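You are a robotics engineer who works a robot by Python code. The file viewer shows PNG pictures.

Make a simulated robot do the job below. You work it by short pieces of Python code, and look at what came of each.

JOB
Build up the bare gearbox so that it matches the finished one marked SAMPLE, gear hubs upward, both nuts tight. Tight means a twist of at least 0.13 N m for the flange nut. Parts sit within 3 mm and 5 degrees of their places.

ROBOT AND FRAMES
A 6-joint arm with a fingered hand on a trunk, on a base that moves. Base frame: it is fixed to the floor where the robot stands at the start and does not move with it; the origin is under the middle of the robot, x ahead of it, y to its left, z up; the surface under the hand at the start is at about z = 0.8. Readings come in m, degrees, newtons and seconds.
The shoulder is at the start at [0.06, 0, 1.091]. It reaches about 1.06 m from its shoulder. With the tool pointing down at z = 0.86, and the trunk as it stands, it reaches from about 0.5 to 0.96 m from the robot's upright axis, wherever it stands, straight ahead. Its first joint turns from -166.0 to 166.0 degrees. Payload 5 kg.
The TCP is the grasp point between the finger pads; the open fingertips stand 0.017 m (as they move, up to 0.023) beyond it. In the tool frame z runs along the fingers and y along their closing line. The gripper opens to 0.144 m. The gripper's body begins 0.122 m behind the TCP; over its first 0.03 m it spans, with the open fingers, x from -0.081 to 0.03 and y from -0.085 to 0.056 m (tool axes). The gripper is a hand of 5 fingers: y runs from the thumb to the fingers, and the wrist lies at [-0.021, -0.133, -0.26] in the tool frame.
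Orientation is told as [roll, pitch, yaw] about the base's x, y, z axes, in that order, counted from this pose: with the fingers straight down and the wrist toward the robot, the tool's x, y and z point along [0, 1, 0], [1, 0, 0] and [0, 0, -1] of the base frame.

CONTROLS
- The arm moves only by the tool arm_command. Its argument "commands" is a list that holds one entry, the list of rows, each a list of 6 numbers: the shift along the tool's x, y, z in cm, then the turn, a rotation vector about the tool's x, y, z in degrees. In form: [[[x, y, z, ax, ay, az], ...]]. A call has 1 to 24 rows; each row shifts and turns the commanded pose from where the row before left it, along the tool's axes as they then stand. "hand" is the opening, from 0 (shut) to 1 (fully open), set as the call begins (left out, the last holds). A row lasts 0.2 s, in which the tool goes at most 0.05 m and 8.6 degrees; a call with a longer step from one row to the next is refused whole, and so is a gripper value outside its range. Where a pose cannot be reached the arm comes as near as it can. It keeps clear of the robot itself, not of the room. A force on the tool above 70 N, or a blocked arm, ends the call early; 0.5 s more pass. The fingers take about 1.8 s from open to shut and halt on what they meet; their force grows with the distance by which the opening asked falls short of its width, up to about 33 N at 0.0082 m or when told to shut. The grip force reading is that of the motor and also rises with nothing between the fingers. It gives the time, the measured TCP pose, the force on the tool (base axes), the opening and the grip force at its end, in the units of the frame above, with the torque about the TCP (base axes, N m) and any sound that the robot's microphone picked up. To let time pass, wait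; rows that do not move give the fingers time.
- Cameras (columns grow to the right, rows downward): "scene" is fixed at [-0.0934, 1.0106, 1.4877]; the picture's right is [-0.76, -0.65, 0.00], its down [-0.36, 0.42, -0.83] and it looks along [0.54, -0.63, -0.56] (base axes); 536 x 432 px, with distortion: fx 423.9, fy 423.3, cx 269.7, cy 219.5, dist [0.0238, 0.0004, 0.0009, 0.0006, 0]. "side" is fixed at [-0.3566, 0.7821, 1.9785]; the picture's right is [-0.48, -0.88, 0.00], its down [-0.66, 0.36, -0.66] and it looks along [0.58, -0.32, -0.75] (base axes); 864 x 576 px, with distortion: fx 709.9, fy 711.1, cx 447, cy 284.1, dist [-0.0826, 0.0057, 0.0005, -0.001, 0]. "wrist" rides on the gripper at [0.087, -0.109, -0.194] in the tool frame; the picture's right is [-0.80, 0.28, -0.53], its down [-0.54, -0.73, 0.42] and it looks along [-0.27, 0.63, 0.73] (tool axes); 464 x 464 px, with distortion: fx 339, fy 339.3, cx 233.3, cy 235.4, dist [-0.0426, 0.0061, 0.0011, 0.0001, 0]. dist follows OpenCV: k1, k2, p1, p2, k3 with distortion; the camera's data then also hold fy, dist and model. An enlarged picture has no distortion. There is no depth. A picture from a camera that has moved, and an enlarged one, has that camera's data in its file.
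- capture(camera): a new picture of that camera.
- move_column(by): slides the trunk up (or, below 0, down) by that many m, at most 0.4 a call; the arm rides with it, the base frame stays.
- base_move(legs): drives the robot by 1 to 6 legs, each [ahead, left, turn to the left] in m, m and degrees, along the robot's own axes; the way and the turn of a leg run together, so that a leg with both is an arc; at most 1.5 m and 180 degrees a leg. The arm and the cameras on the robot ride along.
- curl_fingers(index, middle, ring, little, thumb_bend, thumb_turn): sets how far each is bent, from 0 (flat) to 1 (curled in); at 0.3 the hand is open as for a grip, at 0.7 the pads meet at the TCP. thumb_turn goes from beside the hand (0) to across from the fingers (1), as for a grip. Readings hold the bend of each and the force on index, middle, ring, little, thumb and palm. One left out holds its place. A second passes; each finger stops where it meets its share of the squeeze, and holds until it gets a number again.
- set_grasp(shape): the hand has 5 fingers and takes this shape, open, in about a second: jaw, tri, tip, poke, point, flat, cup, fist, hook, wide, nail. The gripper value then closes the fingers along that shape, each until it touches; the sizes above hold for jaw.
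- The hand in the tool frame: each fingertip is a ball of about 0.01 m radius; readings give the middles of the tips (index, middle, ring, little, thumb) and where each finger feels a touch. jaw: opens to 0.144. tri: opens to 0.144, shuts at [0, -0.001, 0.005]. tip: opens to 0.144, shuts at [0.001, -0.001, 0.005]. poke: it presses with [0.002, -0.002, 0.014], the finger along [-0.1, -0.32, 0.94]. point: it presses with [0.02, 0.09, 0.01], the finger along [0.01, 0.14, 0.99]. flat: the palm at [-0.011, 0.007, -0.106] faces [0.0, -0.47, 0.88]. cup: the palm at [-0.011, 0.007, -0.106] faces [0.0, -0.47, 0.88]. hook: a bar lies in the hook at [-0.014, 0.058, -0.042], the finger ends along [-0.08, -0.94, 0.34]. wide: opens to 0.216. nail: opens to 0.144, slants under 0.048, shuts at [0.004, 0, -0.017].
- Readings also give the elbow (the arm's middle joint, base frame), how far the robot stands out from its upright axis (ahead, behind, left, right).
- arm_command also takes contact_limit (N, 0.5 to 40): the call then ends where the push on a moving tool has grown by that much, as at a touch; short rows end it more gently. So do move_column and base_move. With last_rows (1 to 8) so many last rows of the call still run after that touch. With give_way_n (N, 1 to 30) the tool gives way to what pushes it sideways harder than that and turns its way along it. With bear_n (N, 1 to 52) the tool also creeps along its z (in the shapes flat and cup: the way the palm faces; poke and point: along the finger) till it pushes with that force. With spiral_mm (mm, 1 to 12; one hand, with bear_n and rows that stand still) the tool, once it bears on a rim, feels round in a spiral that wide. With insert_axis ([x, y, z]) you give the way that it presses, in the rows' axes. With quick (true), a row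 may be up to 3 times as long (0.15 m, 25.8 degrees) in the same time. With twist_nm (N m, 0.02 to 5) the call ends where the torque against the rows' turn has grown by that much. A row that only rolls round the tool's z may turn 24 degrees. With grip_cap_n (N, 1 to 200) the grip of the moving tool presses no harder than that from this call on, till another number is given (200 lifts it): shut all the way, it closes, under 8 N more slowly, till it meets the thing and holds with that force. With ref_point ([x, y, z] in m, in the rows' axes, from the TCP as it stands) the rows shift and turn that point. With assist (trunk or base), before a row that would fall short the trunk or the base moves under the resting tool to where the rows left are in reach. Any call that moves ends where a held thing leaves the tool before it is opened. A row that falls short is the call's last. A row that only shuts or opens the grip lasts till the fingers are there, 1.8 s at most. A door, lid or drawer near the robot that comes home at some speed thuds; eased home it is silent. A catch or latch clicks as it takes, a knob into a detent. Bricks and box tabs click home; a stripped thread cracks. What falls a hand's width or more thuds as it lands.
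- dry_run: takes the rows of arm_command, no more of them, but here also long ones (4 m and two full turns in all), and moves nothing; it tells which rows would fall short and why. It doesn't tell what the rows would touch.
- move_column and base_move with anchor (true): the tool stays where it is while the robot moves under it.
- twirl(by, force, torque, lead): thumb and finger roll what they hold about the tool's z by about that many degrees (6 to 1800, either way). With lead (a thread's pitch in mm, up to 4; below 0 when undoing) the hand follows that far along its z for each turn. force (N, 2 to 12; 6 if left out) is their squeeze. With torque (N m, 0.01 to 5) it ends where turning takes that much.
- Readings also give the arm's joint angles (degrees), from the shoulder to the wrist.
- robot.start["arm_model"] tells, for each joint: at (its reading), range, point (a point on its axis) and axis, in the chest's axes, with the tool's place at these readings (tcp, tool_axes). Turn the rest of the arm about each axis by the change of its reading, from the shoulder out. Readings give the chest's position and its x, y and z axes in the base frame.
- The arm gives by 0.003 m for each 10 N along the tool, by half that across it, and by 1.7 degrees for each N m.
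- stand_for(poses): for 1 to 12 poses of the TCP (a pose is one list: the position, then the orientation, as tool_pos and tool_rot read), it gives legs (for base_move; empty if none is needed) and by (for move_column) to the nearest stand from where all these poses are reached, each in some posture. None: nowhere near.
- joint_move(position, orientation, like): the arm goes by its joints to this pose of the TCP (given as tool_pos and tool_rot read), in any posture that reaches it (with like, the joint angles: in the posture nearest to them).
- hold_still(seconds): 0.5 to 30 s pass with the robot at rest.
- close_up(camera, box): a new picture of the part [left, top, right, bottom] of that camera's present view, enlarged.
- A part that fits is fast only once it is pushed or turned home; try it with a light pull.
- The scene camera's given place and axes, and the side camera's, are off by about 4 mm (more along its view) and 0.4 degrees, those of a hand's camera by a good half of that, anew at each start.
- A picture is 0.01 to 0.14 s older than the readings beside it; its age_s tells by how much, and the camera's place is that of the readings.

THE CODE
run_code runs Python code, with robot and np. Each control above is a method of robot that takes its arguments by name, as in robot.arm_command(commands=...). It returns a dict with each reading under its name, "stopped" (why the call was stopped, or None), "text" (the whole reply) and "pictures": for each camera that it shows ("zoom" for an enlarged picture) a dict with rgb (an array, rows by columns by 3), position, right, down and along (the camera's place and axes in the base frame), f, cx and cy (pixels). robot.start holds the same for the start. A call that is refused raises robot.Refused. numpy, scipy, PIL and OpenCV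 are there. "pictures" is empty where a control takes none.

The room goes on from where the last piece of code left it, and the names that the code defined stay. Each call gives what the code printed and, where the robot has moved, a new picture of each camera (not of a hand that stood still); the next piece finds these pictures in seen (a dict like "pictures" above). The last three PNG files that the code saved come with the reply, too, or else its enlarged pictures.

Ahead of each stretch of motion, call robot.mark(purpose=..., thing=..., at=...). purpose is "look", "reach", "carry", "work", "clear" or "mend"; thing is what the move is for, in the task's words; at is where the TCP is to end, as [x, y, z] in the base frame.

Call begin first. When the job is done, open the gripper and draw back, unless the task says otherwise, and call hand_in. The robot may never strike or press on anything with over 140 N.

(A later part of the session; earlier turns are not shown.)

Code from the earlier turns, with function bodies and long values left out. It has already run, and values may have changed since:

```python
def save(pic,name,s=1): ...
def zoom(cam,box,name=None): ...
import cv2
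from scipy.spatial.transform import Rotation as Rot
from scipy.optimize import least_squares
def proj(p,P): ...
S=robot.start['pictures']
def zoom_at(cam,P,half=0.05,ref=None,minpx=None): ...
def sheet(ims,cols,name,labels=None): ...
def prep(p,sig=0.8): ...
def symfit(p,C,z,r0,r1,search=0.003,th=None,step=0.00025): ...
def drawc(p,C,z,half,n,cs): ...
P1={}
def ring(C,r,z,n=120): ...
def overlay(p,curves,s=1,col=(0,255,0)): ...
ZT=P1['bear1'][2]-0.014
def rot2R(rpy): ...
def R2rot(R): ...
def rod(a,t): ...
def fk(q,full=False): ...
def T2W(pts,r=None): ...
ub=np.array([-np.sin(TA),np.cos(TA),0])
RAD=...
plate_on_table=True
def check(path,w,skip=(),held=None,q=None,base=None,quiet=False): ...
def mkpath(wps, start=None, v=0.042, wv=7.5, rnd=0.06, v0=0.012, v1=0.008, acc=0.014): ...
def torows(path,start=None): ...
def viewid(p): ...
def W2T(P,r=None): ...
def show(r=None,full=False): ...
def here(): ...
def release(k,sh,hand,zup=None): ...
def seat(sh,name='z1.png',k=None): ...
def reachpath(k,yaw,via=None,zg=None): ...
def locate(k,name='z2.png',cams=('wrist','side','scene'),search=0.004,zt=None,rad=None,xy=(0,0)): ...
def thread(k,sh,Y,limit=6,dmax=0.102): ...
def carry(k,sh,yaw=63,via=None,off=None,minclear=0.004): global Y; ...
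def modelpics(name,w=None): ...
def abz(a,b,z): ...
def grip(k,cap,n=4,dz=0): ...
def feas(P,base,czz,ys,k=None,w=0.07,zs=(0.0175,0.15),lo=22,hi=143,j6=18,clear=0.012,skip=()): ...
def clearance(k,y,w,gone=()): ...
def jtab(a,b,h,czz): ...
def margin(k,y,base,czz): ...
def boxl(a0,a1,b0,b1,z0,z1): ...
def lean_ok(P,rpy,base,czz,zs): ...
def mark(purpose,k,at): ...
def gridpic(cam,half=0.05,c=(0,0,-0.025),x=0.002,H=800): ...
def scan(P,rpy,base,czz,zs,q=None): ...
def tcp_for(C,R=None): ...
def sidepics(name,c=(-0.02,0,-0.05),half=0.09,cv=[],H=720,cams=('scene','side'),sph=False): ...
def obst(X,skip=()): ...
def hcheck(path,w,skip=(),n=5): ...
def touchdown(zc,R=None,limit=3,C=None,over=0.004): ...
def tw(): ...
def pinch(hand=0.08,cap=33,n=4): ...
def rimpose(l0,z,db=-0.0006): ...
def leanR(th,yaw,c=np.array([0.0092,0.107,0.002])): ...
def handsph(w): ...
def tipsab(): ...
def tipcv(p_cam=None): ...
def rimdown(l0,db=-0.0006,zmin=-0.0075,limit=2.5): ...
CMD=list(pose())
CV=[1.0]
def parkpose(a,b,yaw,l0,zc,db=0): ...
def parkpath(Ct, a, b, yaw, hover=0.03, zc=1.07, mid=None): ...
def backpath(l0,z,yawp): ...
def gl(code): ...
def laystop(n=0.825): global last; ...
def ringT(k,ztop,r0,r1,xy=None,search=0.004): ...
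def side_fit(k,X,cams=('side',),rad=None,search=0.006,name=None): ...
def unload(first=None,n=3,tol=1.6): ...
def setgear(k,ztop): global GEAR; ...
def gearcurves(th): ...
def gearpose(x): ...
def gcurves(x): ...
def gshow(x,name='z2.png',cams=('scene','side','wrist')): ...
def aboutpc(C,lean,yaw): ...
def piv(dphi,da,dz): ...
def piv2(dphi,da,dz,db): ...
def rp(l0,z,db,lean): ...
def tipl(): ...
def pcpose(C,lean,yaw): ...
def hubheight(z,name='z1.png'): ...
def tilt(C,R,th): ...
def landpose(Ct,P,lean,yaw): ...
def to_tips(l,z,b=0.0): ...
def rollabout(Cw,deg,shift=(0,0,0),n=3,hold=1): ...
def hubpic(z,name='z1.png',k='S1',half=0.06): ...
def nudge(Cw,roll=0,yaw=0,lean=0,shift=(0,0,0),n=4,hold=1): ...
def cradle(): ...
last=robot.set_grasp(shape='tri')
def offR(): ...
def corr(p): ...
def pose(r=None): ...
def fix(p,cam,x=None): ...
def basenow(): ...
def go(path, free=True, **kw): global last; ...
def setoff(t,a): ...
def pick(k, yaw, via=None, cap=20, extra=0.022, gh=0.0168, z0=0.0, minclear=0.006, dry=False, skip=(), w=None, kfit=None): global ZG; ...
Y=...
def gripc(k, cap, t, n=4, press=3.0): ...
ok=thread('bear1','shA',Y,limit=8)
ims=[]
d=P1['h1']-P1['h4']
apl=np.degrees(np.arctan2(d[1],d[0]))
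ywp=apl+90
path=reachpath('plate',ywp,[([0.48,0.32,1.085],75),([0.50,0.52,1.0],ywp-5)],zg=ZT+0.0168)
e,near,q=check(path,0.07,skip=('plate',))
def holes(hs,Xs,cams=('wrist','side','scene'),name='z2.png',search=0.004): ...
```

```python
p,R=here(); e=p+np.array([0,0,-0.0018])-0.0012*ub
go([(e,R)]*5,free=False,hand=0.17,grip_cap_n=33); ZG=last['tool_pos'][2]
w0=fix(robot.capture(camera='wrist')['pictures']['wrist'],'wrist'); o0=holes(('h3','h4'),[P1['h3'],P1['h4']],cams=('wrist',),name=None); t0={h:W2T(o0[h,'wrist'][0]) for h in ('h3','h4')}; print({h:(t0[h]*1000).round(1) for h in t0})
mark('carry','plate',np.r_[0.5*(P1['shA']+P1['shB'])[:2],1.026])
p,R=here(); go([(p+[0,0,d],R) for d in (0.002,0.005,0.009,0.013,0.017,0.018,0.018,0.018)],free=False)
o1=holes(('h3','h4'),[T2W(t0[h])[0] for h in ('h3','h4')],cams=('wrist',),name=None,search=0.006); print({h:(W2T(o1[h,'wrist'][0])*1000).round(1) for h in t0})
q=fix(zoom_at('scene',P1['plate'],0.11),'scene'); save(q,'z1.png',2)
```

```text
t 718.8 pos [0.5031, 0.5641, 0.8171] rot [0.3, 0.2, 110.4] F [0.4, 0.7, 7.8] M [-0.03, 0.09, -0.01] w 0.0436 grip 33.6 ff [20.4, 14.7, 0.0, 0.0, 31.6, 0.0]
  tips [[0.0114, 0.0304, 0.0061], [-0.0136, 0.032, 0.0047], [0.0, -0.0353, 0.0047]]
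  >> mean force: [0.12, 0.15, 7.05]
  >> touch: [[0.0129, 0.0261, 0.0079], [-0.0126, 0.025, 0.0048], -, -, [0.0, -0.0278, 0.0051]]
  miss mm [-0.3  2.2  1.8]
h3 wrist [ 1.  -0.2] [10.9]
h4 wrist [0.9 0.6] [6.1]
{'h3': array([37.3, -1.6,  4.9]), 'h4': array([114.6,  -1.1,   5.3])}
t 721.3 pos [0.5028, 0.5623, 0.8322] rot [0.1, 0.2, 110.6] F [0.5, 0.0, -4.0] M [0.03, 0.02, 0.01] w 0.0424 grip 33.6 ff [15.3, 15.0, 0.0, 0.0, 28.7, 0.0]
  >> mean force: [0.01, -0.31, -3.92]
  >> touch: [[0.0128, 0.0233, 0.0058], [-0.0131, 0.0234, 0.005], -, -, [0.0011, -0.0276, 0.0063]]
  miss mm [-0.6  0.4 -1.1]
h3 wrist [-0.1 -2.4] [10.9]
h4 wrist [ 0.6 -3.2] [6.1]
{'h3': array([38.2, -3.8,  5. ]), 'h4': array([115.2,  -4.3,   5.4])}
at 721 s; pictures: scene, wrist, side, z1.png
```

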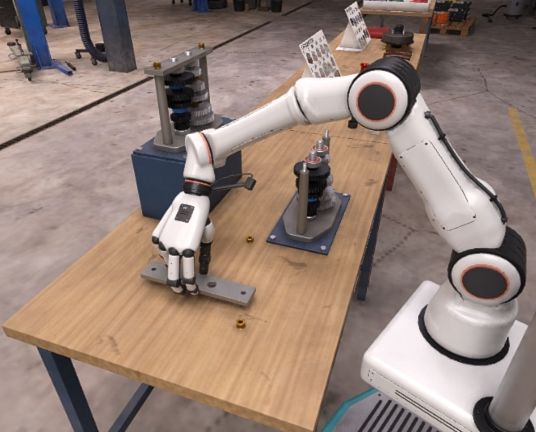

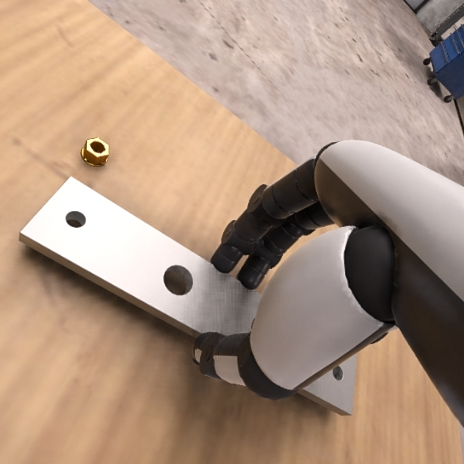

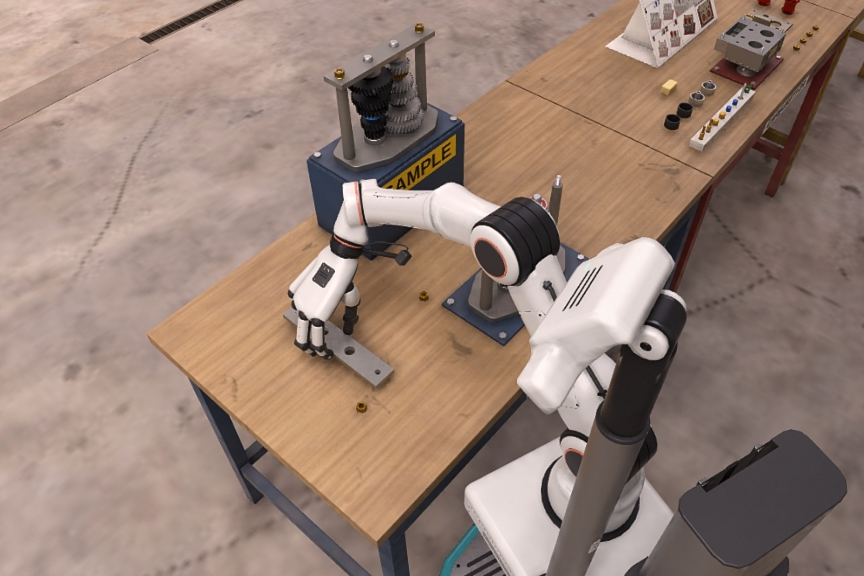

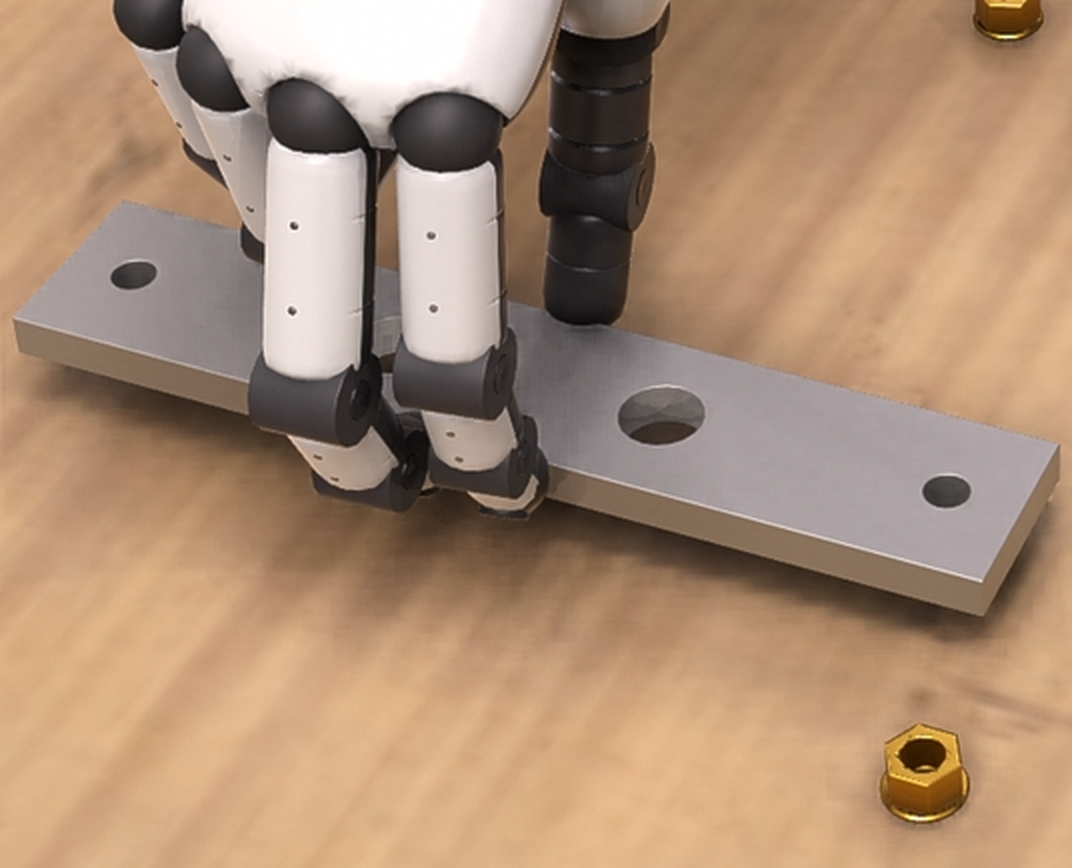

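```python
def holepix(h):
    ref=robot.capture(camera='wrist')['pictures']['wrist']; raw=robot.close_up(camera='wrist',box=[150,250,210,310] if h=='h3' else [46,190,106,250])['pictures']['zoom']
    return raw
a3,a4=holepix('h3'),holepix('h4')
last=robot.hold_still(seconds=2.0); show()
b3,b4=holepix('h3'),holepix('h4')
for a,b in ((a3,b3),(a4,b4)):
    ga,gb=[cv2.cvtColor(x['rgb'],cv2.COLOR_RGB2GRAY).astype(np.float32) for x in (a,b)]
    M=np.eye(2,3,dtype=np.float32); cv2.findTransformECC(ga,gb,M,cv2.MOTION_TRANSLATION); print('shift mm',M[:,2]/a['f']*240)
sheet([a3['rgb'],b3['rgb'],a4['rgb'],b4['rgb']],4,'z1.png')
```

```text
t 723.3 pos [0.5038, 0.5609, 0.8336] rot [0.2, 0.2, 110.5] F [-0.4, -0.2, -4.1] M [0.02, 0.01, 0.01] w 0.0424 grip 33.1 ff [15.3, 14.9, 0.1, 0.0, 28.7, 0.0]
  >> mean force: [-0.32, 0.0, -3.83]
  >> touch: [[0.0134, 0.0241, 0.006], [-0.0138, 0.0236, 0.0046], -, -, [0.0006, -0.0278, 0.0056]]
shift mm [ 0.00249119 -0.00174925]
shift mm [0.00068176 0.00273863]
at 723 s; pictures: scene, wrist, side, z1.png
```

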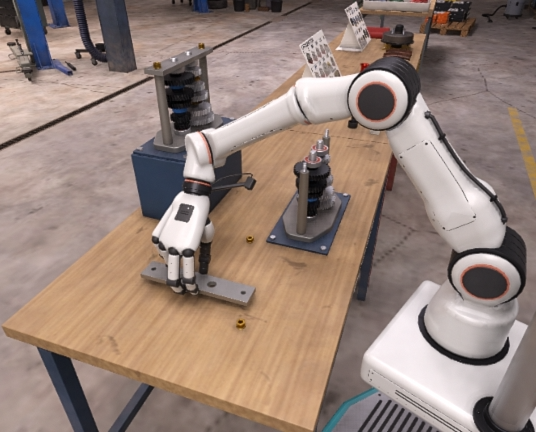

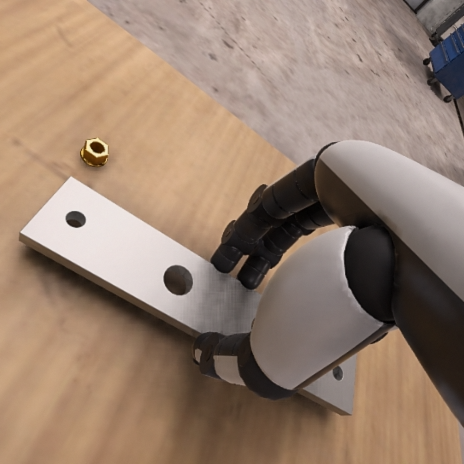

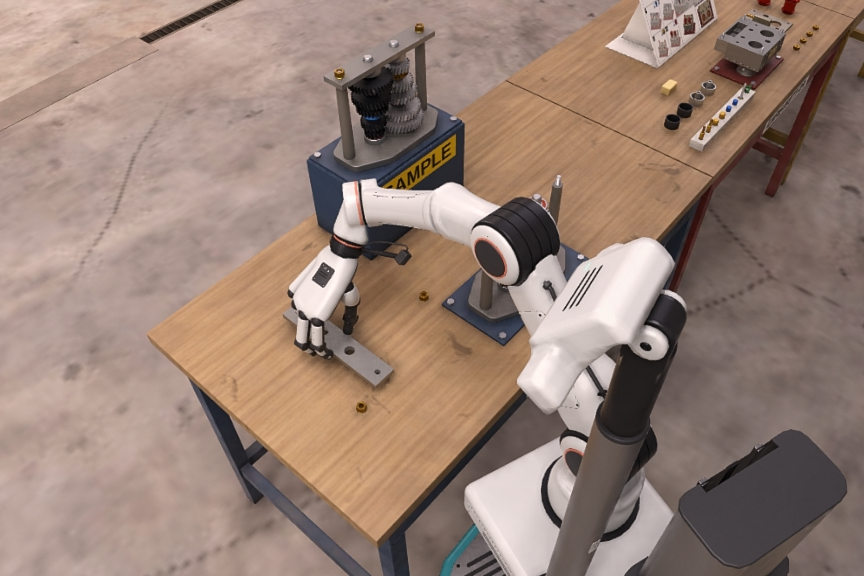

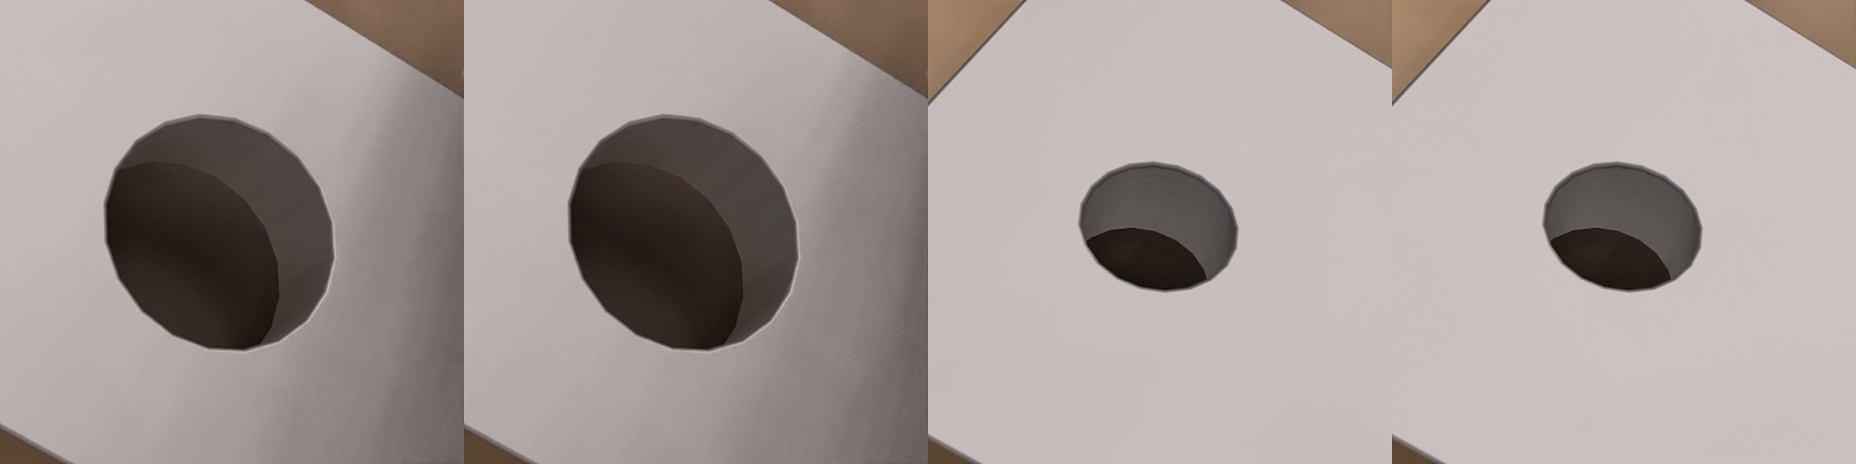

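```python
plate_on_table=False
G=0.5*(P1['postL']+P1['postR']); d=P1['postL']-P1['postR']; ag=np.degrees(np.arctan2(d[1],d[0]))-90
ct=np.array([0.0003,-0.0027,0]); e=G-rot2R([0,0,ag])@ct; p,R=here()
wps=[([p[0]-0.01,p[1]-0.004,0.95],108),([0.455,0.40,1.09],68),([e[0],e[1]+0.02,1.095],ag+2),([e[0],e[1],1.058],ag)]
path=mkpath(wps,start=here(),v=0.036,wv=6,rnd=[0.06,0.08,0.03],v0=0.006,v1=0.005,acc=0.008)
err,near,q=check(path,0.05)
PL=np.array([[x,y,0.012] for x in np.linspace(-0.13,0.13,14) for y in (-0.022,0.018)])
best={}
for i,(pp_,Rr) in enumerate(path):
    for k,dd in obst(PL@Rr.T+pp_,('plate',)).items():
        if k not in best or dd.min()-0.007<best[k][0]: best[k]=(round(float(dd.min()-0.007),4),i)
print(sorted(best.items(),key=lambda t:t[1][0])[:7]); print(robot.dry_run(commands=[torows(path,tuple(CMD))[:24]])['text'][:60])
```

```text
rows 23 ik err 0.0000 max dq [3. 4. 0. 3. 1. 3. 4.] q end [ 31.  -1.   0. 102.  14.  70. -84.] 
  nearest [('shB', (0.0301, 22, 5)), ('shA', (0.0304, 22, 0)), ('on_bear2', (0.0374, 22, 5)), ('on_bear1', (0.0376, 22, 0))]
[('shB', (0.0129, 22)), ('shA', (0.0131, 22)), ('postR', (0.0138, 22)), ('postL', (0.0139, 22)), ('on_bear1', (0.0319, 22)), ('on_bear2', (0.0319, 22)), ('nut1', (0.0349, 0))]
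every row is in reach
fingertips at the last pose, as now be
at 723 s; pictures: scene, wrist, side
```

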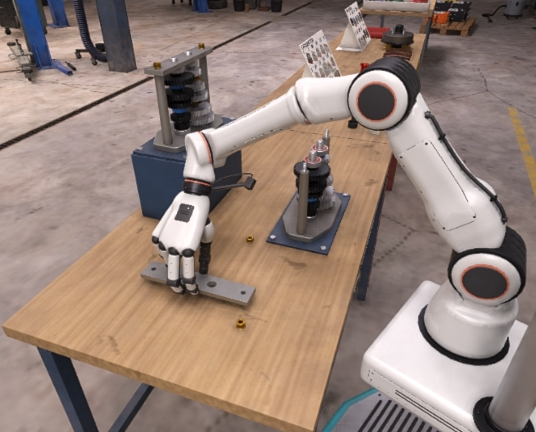

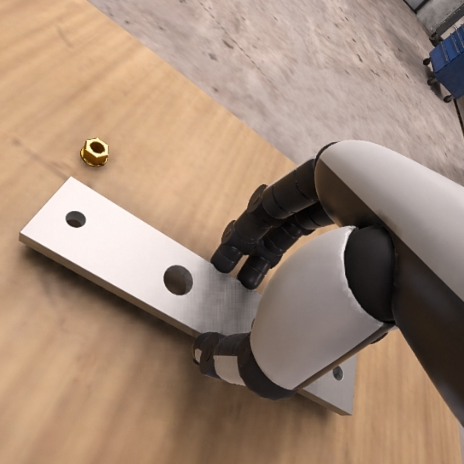

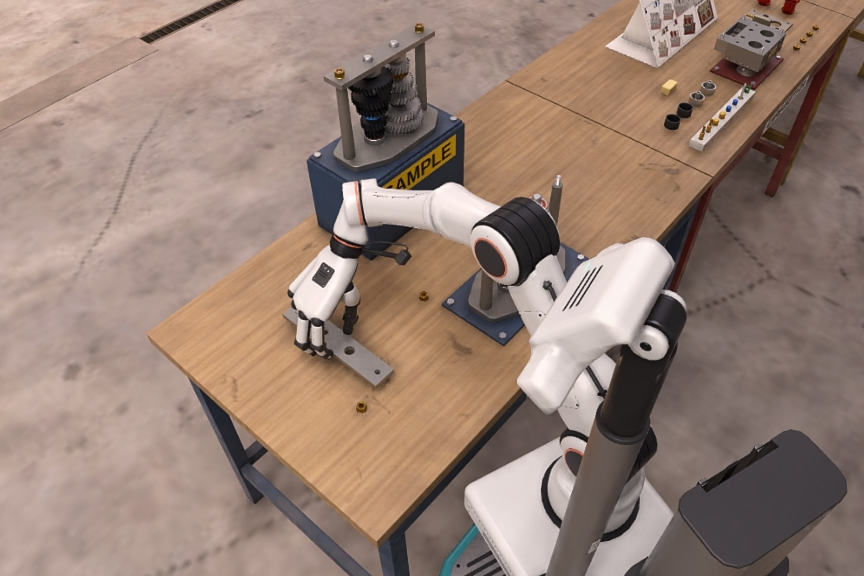

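```python
mark('carry','plate',np.r_[e[:2],1.026]); go(path)
HT={'h4':0.115,'h3':0.0375,'h2':-0.0375,'h1':-0.115}
Xs={h:T2W([HT[h]+ct[0],ct[1],0.0055])[0] for h in HT}
o=holes(list(HT),[Xs[h] for h in HT],search=0.005)
```

```text
t 726.1 pos [0.4642, 0.4268, 1.0664] rot [0.1, -0.4, 74.9] F [-0.3, -0.2, 0.6] M [0.01, -0.04, 0.0] w 0.0204 grip 32.6 ff [0.0, 0.0, 0.1, 0.0, 0.1, 0.0]
  >> heard: thud
  >> stopped in row 13: the held thing left the tool; the commanded pose is now the measured one
  miss mm [-15.2 285.3   8.4]
h4 wrist [ 3.7 -2.9] [5.7, 6.7]
h4 side [-4.8 -1.5] []
h4 scene [ 1.  -1.2] [4.9]
h3 wrist [2.7 2.1] [9.3, 9.9]
h3 side [-5.1  5.3] [11.3, 11.9]
h3 scene [-5.1  0.7] [11.3, 11.9]
h2 wrist [ 3.3 -1.3] [11.7, 12.5]
h2 side [-1.7  2.2] [11.9]
h2 scene [-0.3  6.3] [12.5]
h1 wrist [2.2 3.3] [7.1]
h1 side [ 0.3 -0.1] [6.5]
h1 scene [-1.3  5.3] []
at 726 s; pictures: scene, wrist, side, z2.png
```

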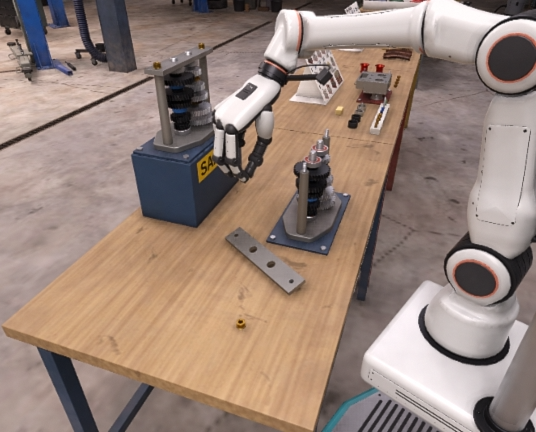

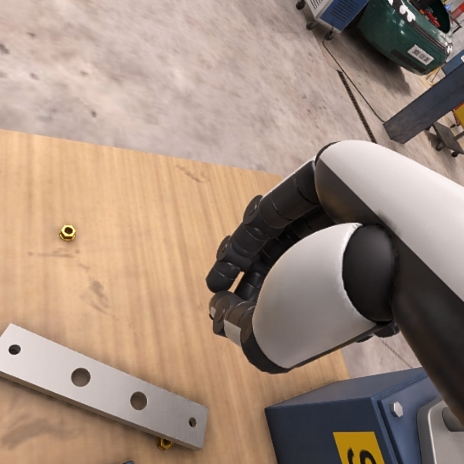

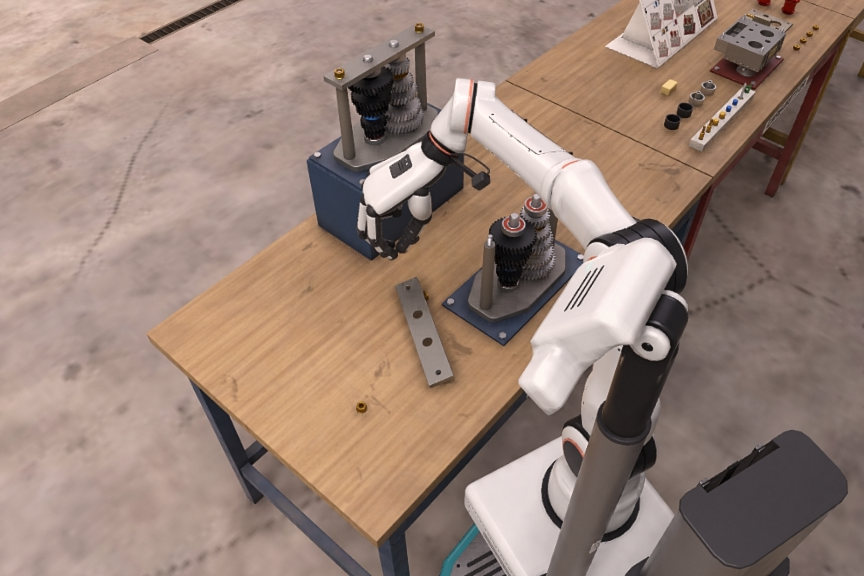

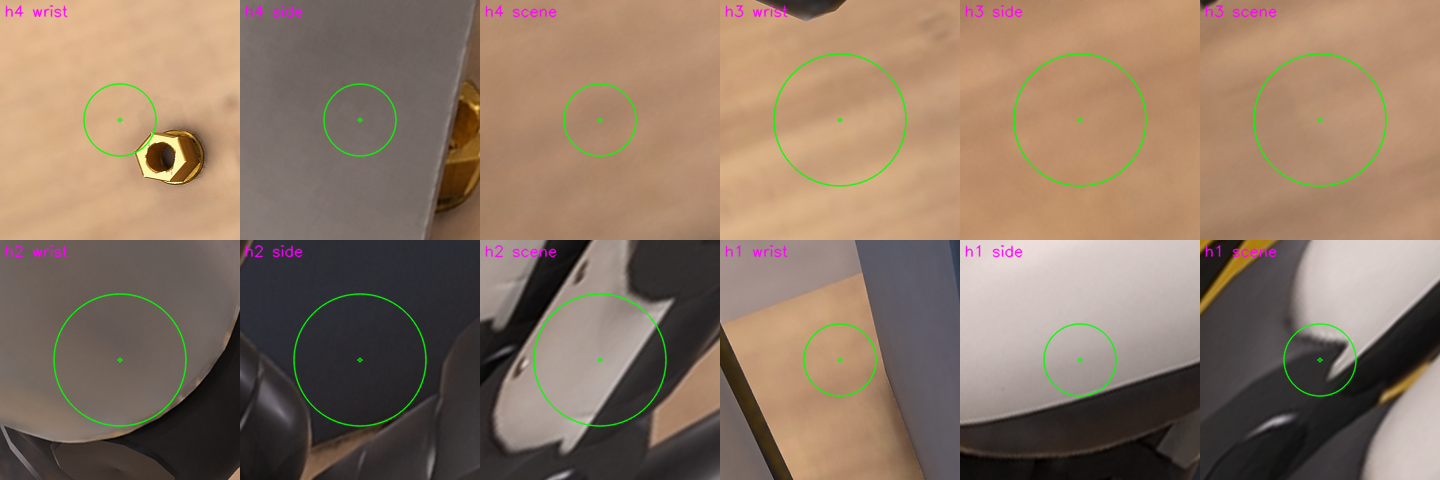

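```python
MEND=True
X=np.array([0.455,0.385,0.81]); ref=fix(robot.capture(camera='wrist')['pictures']['wrist'],'wrist')
pa=fix(zoom_at('side',X,0.15),'side'); pb=fix(zoom_at('scene',X,0.13),'scene'); pc_=fix(zoom('wrist',[0,244,220,464]),'wrist')
save(pa,'z1.png',1.5); save(pb,'z2.png',2.4); save(pc_,'z3.png',2.4)
```

```text
at 726 s; pictures: z1.png, z2.png, z3.png
```

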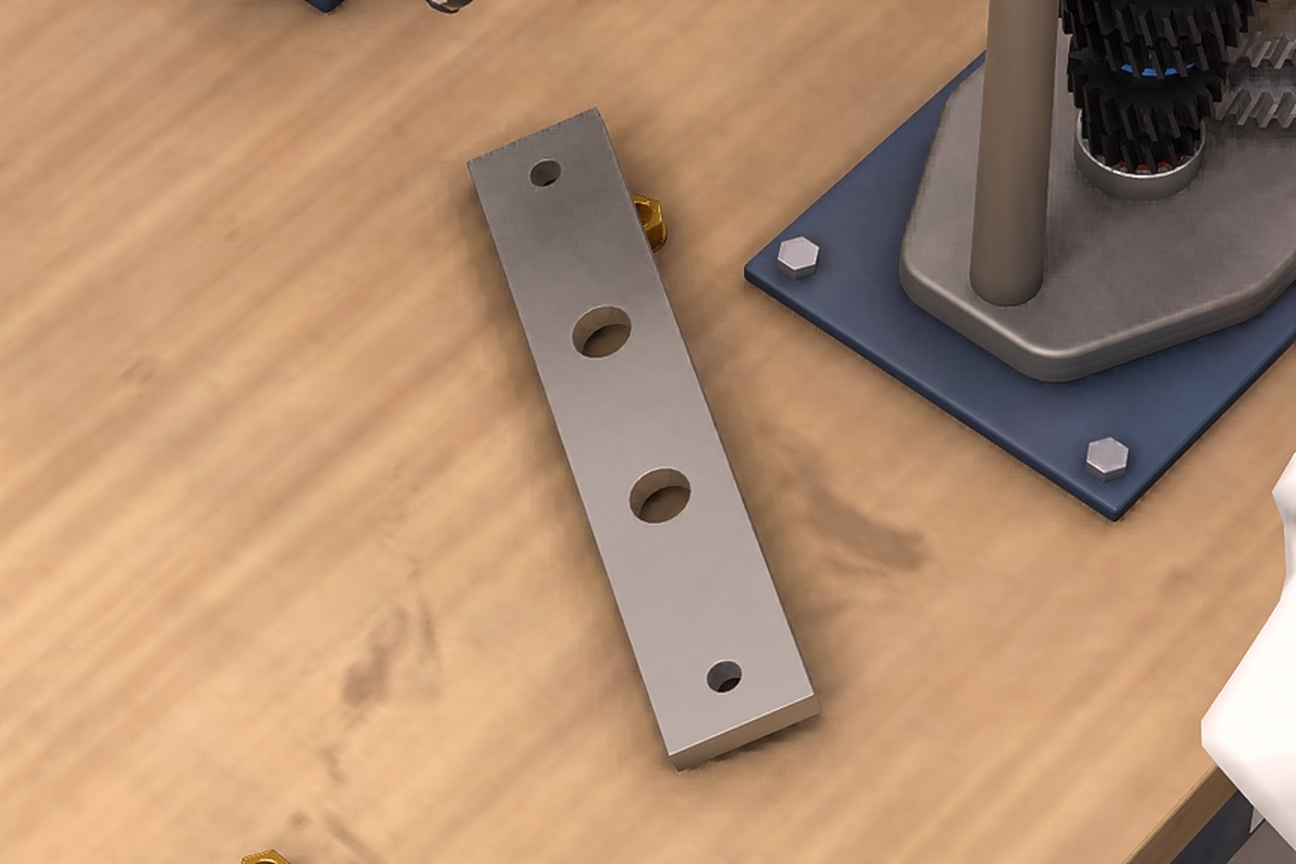

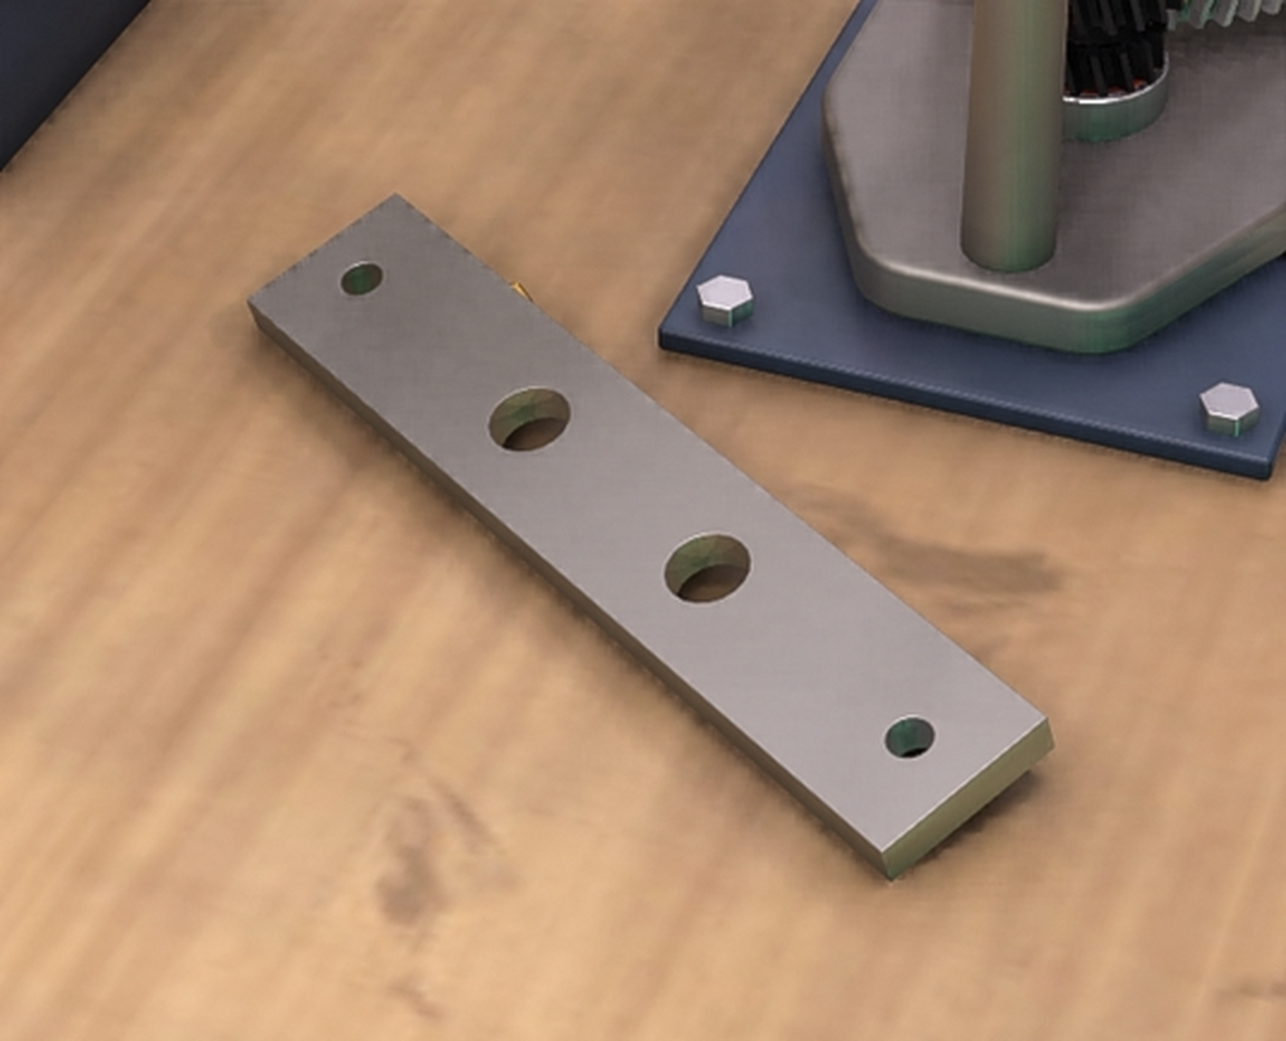

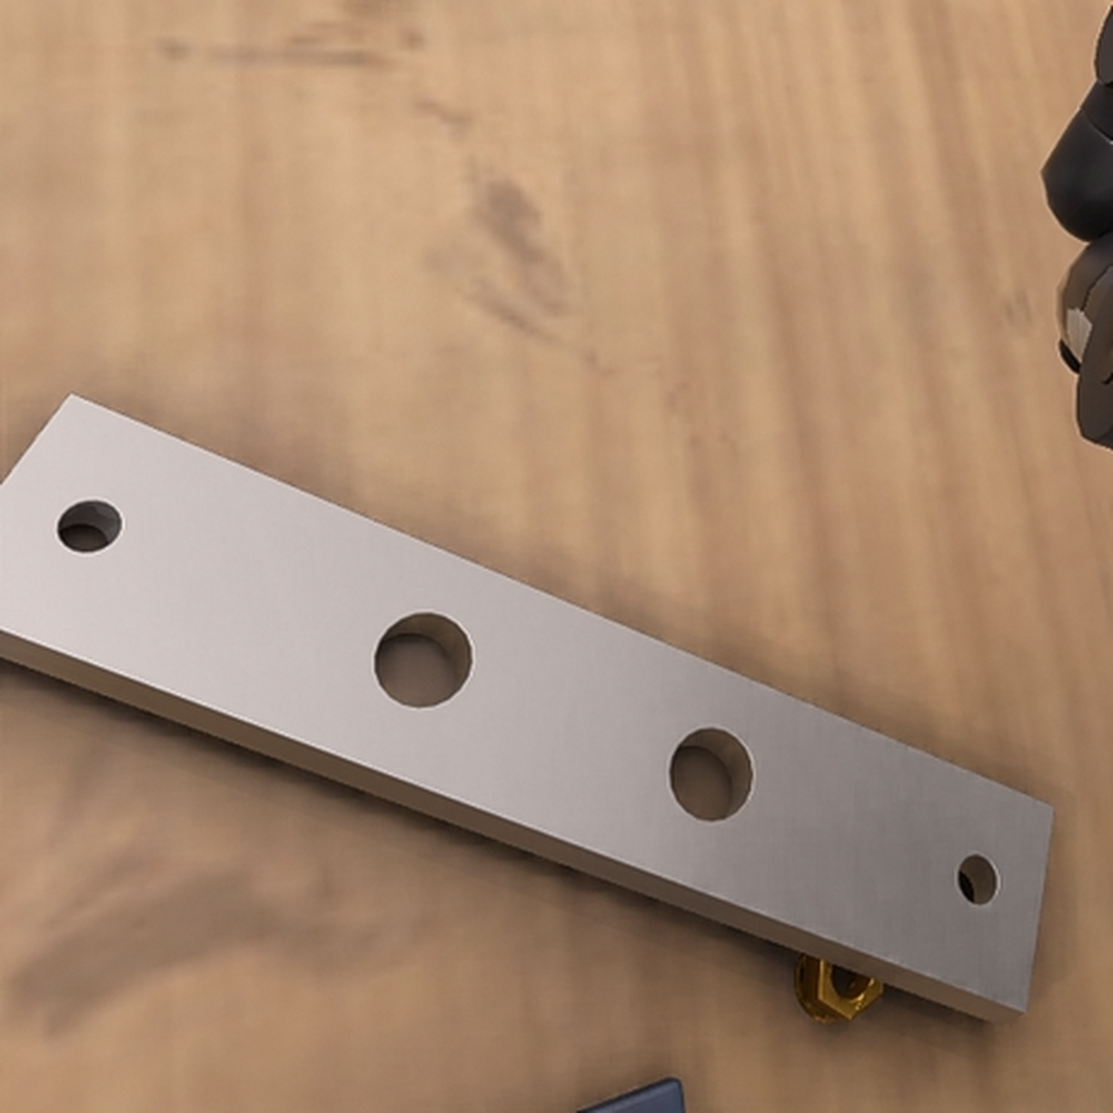

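```python
# corner and hole pixels read from the three enlarged pictures; plate frame: x along (far end +), y to the low edge, z up from the top face
L2,W2=0.1355,0.026
obs=[(pa,1.5,{(L2,W2,0):(467,163),(L2,-W2,0):(596,108),(-L2,W2,0):(669,754),(-L2,-W2,0):(815,694),(0.115,0,0):(545,173),(0.0375,0,0):(602,332),(-0.0375,0,0):(660,495),(-0.115,0,0):(724.5,676.5),(-L2,W2,-0.012):(677,771),(-L2,-W2,-0.012):(820,715)}),
     (pb,2.4,{(L2,W2,0):(247,302),(L2,-W2,0):(396,193),(-L2,W2,0):(882,850),(-L2,-W2,0):(1046,716),(0.115,0,0):(362,278),(0.0375,0,0):(530,419),(-0.0375,0,0):(708,568),(-0.115,0,0):(910,737),(-L2,W2,-0.012):(891,878),(-L2,-W2,-0.012):(1056,746)}),
     (pc_,2.4,{(-L2,W2,0):(71,393),(L2,W2,0):(1053,806),(L2,-W2,0):(1025,1012),(-0.115,0,0):(90,526),(-0.0375,0,0):(424,660),(0.0375,0,0):(711,774),(0.115,0,0):(979,880)})]
def platefit(obs,x0,wts=(1,1,0.4)):
    def res(x):
        Rm=Rot.from_euler('xyz',x[3:6],degrees=True).as_matrix(); r=[]
        for (p,s,dd),wt in zip(obs,wts):
            for k,uv in dd.items():
                X=x[:3]+Rm@np.array(k); dep=(X-p['position'])@np.array(p['along'])
                r+=list((proj(p,X)[0]-((np.array(uv)+0.5)/s-0.5))*dep/p['f']*1000*wt)
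        return np.array(r)
    f=least_squares(res,x0,x_scale=[1e-3]*3+[1]*3); print(f.x.round(4),'rms mm',np.sqrt((f.fun**2).mean()).round(2)); return f.x
xp=platefit(obs,[0.455,0.39,0.818,-15,0,-10]); Rpl=Rot.from_euler('xyz',xp[3:],degrees=True).as_matrix()
for k in ((L2,W2,-0.012),(-L2,W2,-0.012),(0,W2,0),(0,-W2,-0.012),(0,-W2,0)): print(k,(xp[:3]+Rpl@np.array(k)).round(4))
print('nut in plate frame',((P1['nut2']-xp[:3])@Rpl).round(4))
cv=[ring(P1['nut2'],0.0093,P1['nut2'][2]),ring(P1['nut2'],0.0105,ZT+0.001)]
sheet([overlay(fix(zoom_at('side',P1['nut2'],0.03),'side'),cv,1),overlay(fix(zoom_at('wrist',P1['nut2'],0.03,ref=ref),'wrist'),cv,576/464)],2,'z1.png')
print(handsph(0.07).round(3))
```

```text
[  0.456    0.3888   0.8187 -15.3634   0.388  -12.414 ] rms mm 0.42
(0.1355, 0.026, -0.012) [0.5929 0.3811 0.7994]
(-0.1355, 0.026, -0.012) [0.3283 0.4394 0.8012]
(0, 0.026, 0) [0.4613 0.4133 0.8118]
(0, -0.026, -0.012) [0.4499 0.3612 0.814 ]
(0, -0.026, 0) [0.4507 0.3643 0.8256]
nut in plate frame [ 0.0917 -0.0254 -0.013 ]
[[ 0.013  0.045  0.008  0.01 ]
 [ 0.013  0.052 -0.012  0.013]
 [ 0.013  0.058 -0.048  0.015]
 [ 0.013  0.051 -0.07   0.013]
 [ 0.013  0.045 -0.105  0.018]
 [-0.013  0.045  0.008  0.01 ]
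 [-0.012  0.062 -0.017  0.013]
 [-0.018  0.072 -0.051  0.015]
 [-0.017  0.058 -0.078  0.013]
 [-0.013  0.045 -0.105  0.018]
 [ 0.    -0.045  0.007  0.011]
 [ 0.003 -0.053 -0.02   0.015]
 [ 0.008 -0.053 -0.07   0.017]
 [ 0.013 -0.045 -0.095  0.024]
 [-0.04   0.033 -0.055  0.015]
 [-0.06   0.025 -0.065  0.015]
 [-0.038  0.003 -0.055  0.015]
 [-0.055  0.    -0.062  0.015]
 [-0.037 -0.01  -0.076  0.011]
 [-0.052 -0.013 -0.079  0.011]
 [-0.04   0.04  -0.1    0.018]
 [-0.064  0.03  -0.105  0.018]
 [ 0.01   0.01  -0.128  0.022]
 [ 0.01  -0.03  -0.15   0.024]
 [ 0.01  -0.065 -0.17   0.026]
 [-0.025  0.01  -0.128  0.022]
 [-0.025 -0.03  -0.15   0.024]
 [-0.025 -0.065 -0.17   0.026]
 [-0.058  0.01  -0.128  0.022]
 [-0.058 -0.03  -0.15   0.024]
 [-0.058 -0.065 -0.17   0.026]
 [-0.021 -0.09  -0.2    0.05 ]
 [ 0.087 -0.109 -0.2    0.026]
 [ 0.05  -0.11  -0.21   0.025]
 [-0.021 -0.133 -0.26   0.06 ]]
at 726 s; pictures: z1.png
```

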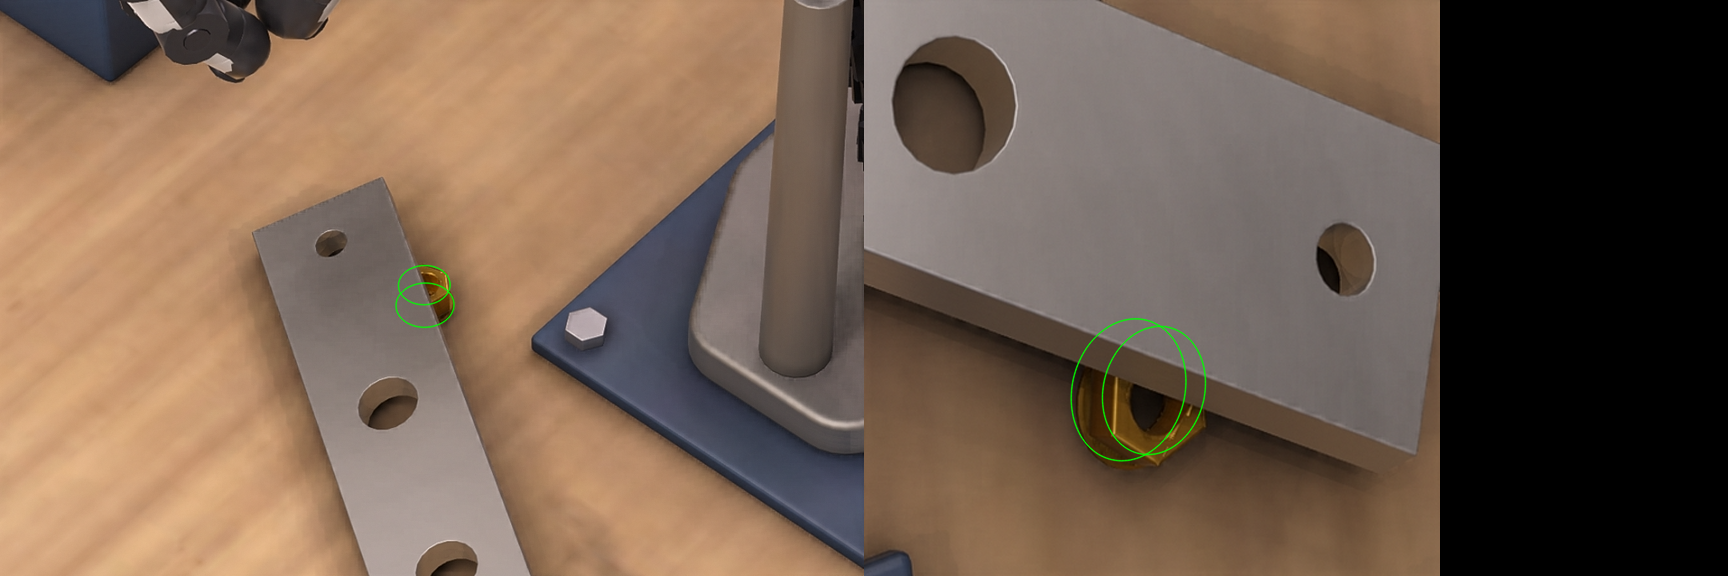

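```python
def Rtool(yaw,roll=0,pitch=0):
    # roll: thumb side up; pitch: the tool's -x end up
    R=rot2R([0,0,yaw]); return rod(R[:,1],np.radians(-pitch))@rod(R[:,0],np.radians(roll))@R
Rt=Rtool(77.6,6); print('thumb',(Rt@[0,-0.035,0]).round(4),'wrist',(Rt@[-0.021,-0.133,-0.26]).round(3))
Rt=Rtool(77.6,0,3); print('-x end',(Rt@[-0.1,0,0]).round(4))
Cm=xp[:3]+Rpl@np.array([0,0,-0.006]); print(Cm)
for ph in (0,3,5,6,8,10):
    Rt=Rtool(77.6,ph); nail=Rt@np.array([0,0.040,0.0172]); e=np.r_[Cm[:2]-(Rt@[0,-0.001,0.005])[:2],ZT-nail[2]]
    print(ph,e.round(4)); check([(e+[0,0,0.02],Rt),(e,Rt)],0.07,skip=('plate',))
```

```text
thumb [-0.0075 -0.034   0.0037] wrist [-0.002 -0.107  0.272]
-x end [ 0.0975 -0.0214  0.0052]
[0.4556252  0.38728432 0.81294426]
0 [0.4558 0.3883 0.8173]
rows 2 ik err 0.0000 max dq [0. 2. 0. 1. 2. 2. 2.] q end [   6.   16.    0.  117.   31.   63. -133.] 
  nearest [('postL', (-0.0291, 1, 46)), ('on_K5', (0.0221, 1, 47)), ('shA', (0.0257, 1, 44)), ('on_bear1', (0.0277, 1, 46))]
3 [0.4559 0.3885 0.8194]
rows 2 ik err 0.0000 max dq [0. 2. 0. 1. 2. 2. 2.] q end [   4.   16.    0.  116.   28.   62. -128.] 
  nearest [('postL', (-0.0147, 1, 46)), ('gbase', (0.0306, 1, 10)), ('on_K5', (0.0346, 1, 47)), ('shA', (0.0413, 1, 44))]
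5 [0.4559 0.3887 0.8207]
rows 2 ik err 0.0000 max dq [0. 2. 0. 1. 2. 2. 1.] q end [   3.   15.    0.  116.   25.   61. -125.] 
  nearest [('postL', (-0.0051, 1, 46)), ('gbase', (0.0312, 1, 10)), ('on_K5', (0.0429, 1, 47)), ('boltFL', (0.045, 1, 10))]
6 [0.456  0.3888 0.8214]
rows 2 ik err 0.0000 max dq [0. 2. 0. 1. 2. 2. 1.] q end [   3.   15.    0.  115.   24.   60. -123.] 
  nearest [('postL', (-0.0003, 1, 46)), ('gbase', (0.0316, 1, 10)), ('boltFL', (0.0451, 1, 10)), ('on_K5', (0.047, 1, 47))]
8 [0.456  0.3889 0.8227]
rows 2 ik err 0.0000 max dq [0. 2. 0. 1. 2. 3. 1.] q end [   1.   15.    0.  115.   22.   60. -120.] 
  nearest [('postL', (0.0092, 1, 46)), ('gbase', (0.0325, 1, 10)), ('boltFL', (0.0455, 1, 10)), ('on_K5', (0.0553, 1, 47))]
10 [0.456  0.3891 0.824 ]
rows 2 ik err 0.0000 max dq [0. 2. 0. 1. 2. 3. 1.] q end [   0.   15.    0.  114.   19.   59. -117.] 
  nearest [('postL', (0.0187, 1, 46)), ('gbase', (0.0337, 1, 10)), ('boltFL', (0.0461, 1, 10)), ('on_K5', (0.0635, 1, 47))]
at 726 s; pictures: none, as the robot has not moved
```

```python
base,czz=basenow(); q=np.array(last['joint angles'],float); Rb=rod(np.array([0,0,1.]),np.radians(base[2]))
pts=fk(q,True)[2]@Rb.T+[base[0],base[1],czz]; print([W2T(x).round(3) for x in pts[3:]])
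H=handsph(0.02); Xs=np.vstack([T2W(H[[31,34],:3]),np.linspace(pts[4],pts[5],3)]); rs=[0.05,0.06,0.06,0.06,0.06]
ims=[]
for cam in ('scene','side'):
    p=fix(zoom_at(cam,Xs[1]-[0,0,0.03],0.13),cam); a=np.linspace(0,2*np.pi,60)
    cv=[X_+r*(np.outer(np.cos(a),p['right'])+np.outer(np.sin(a),p['down'])) for X_,r in zip(Xs,rs)]
    ims.append(overlay(p,cv,620/p['rgb'].shape[0]))
sheet(ims,2,'z1.png')
```

```text
[array([ 0.249, -0.198, -0.304]), array([-0.02 , -0.136, -0.26 ]), array([-0.019, -0.094, -0.204])]
at 726 s; pictures: z1.png
```

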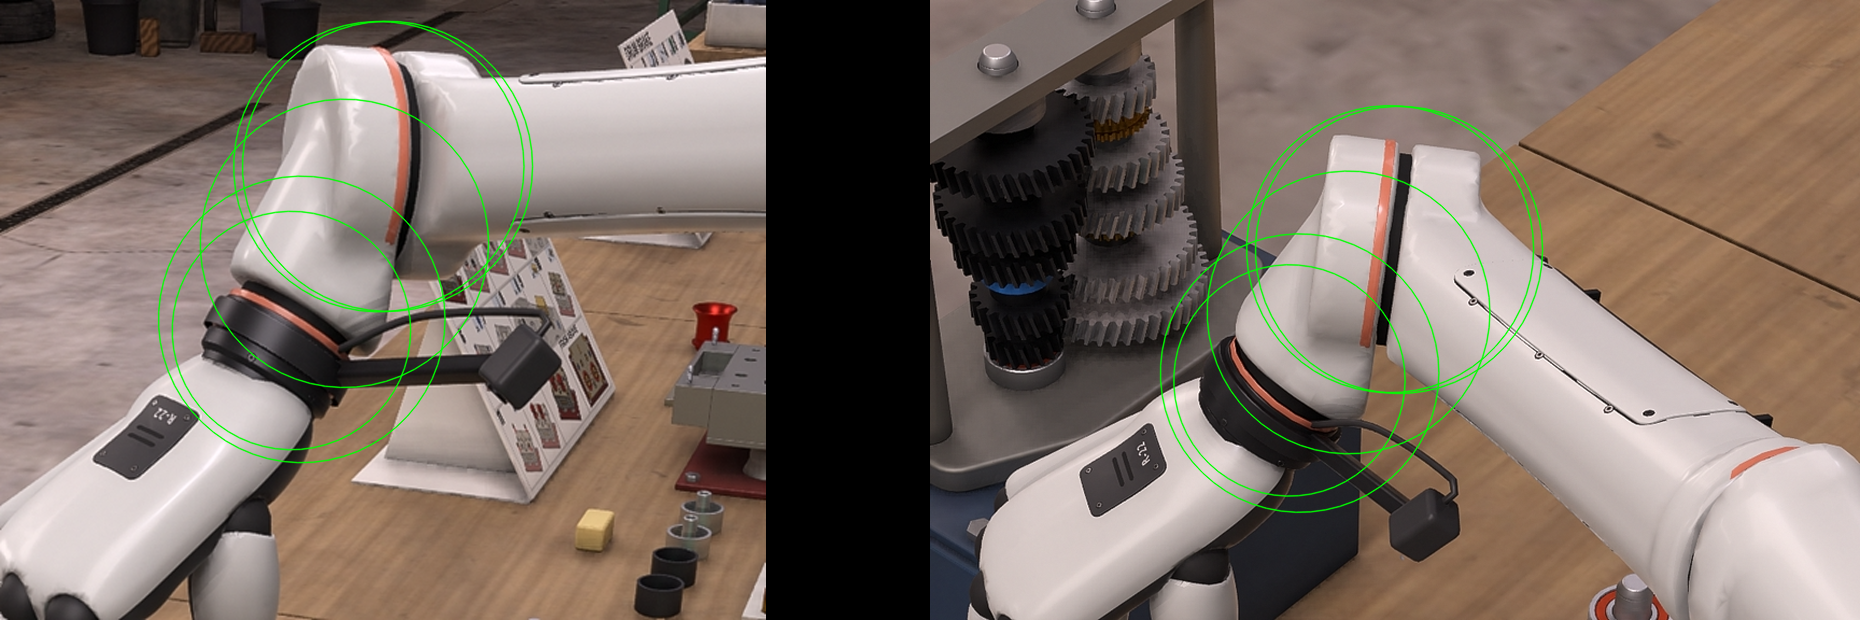

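```python
CMD[0],CMD[1]=pose(); CV[0]=1.0
Rt=Rtool(77.6,7); nail=Rt@np.array([0,0.040,0.0172]); e=np.r_[Cm[:2]-(Rt@[0,-0.001,0.005])[:2],ZT-nail[2]]; rt=R2rot(Rt)
path=mkpath([(e+[0.002,0.012,0.13],rt),(e+[0,0.001,0.03],rt),(e+[0,0,0.003],rt)],start=here(),rnd=[0.05,0.02],v=0.035,v0=0.008,v1=0.004,acc=0.01)
err,near,q=check(path,0.072,skip=('plate',)); assert near[0][1][0]>0.003
mark('mend','plate',e); go(path,hand=0.5)
p,R=here(); pm=pose()[0]
ref=fix(robot.capture(camera='wrist')['pictures']['wrist'],'wrist')
def outline(c,Rm): 
    P=np.array([[L2,W2,0],[L2,-W2,0],[-L2,-W2,0],[-L2,W2,0],[L2,W2,0]]); a=np.linspace(0,2*np.pi,40)
    cv=[np.vstack([np.linspace(P[i],P[i+1],30) for i in range(4)])]+[np.c_[x+r*np.cos(a),r*np.sin(a),0*a] for x,r in ((0.115,0.006),(0.0375,0.011),(-0.0375,0.011),(-0.115,0.006))]
    return [x@Rm.T+c for x in cv]
save(overlay(ref,outline(xp[:3],Rpl),2),'z1.png')
X=P1['postL']; sheet([overlay(fix(zoom_at(c,X,0.08),c),[],560/(432 if c=='scene' else 576)) for c in ('scene','side')],2,'z2.png')
```

```text
rows 11 ik err 0.0000 max dq [0. 2. 0. 3. 3. 4. 2.] q end [   2.   15.    0.  115.   23.   60. -121.] 
  nearest [('postL', (0.0061, 10, 46)), ('gbase', (0.0323, 10, 10)), ('boltFL', (0.0453, 10, 10)), ('on_K5', (0.0527, 10, 47))]
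t 728.9 pos [0.4535, 0.3907, 0.824] rot [0.1, 6.6, 77.7] F [0.1, -0.6, 0.2] M [-0.01, 0.04, 0.01] w 0.0681 grip 0.0 ff [0.0, 0.0, 0.0, 0.0, 0.0, 0.0]
  tips [[0.0123, 0.0459, 0.0061], [-0.0123, 0.0465, 0.006], [-0.0002, -0.0465, 0.0046]]
  miss mm [-0.9  0.5 -1. ]
at 729 s; pictures: scene, wrist, side, z1.png, z2.png
```

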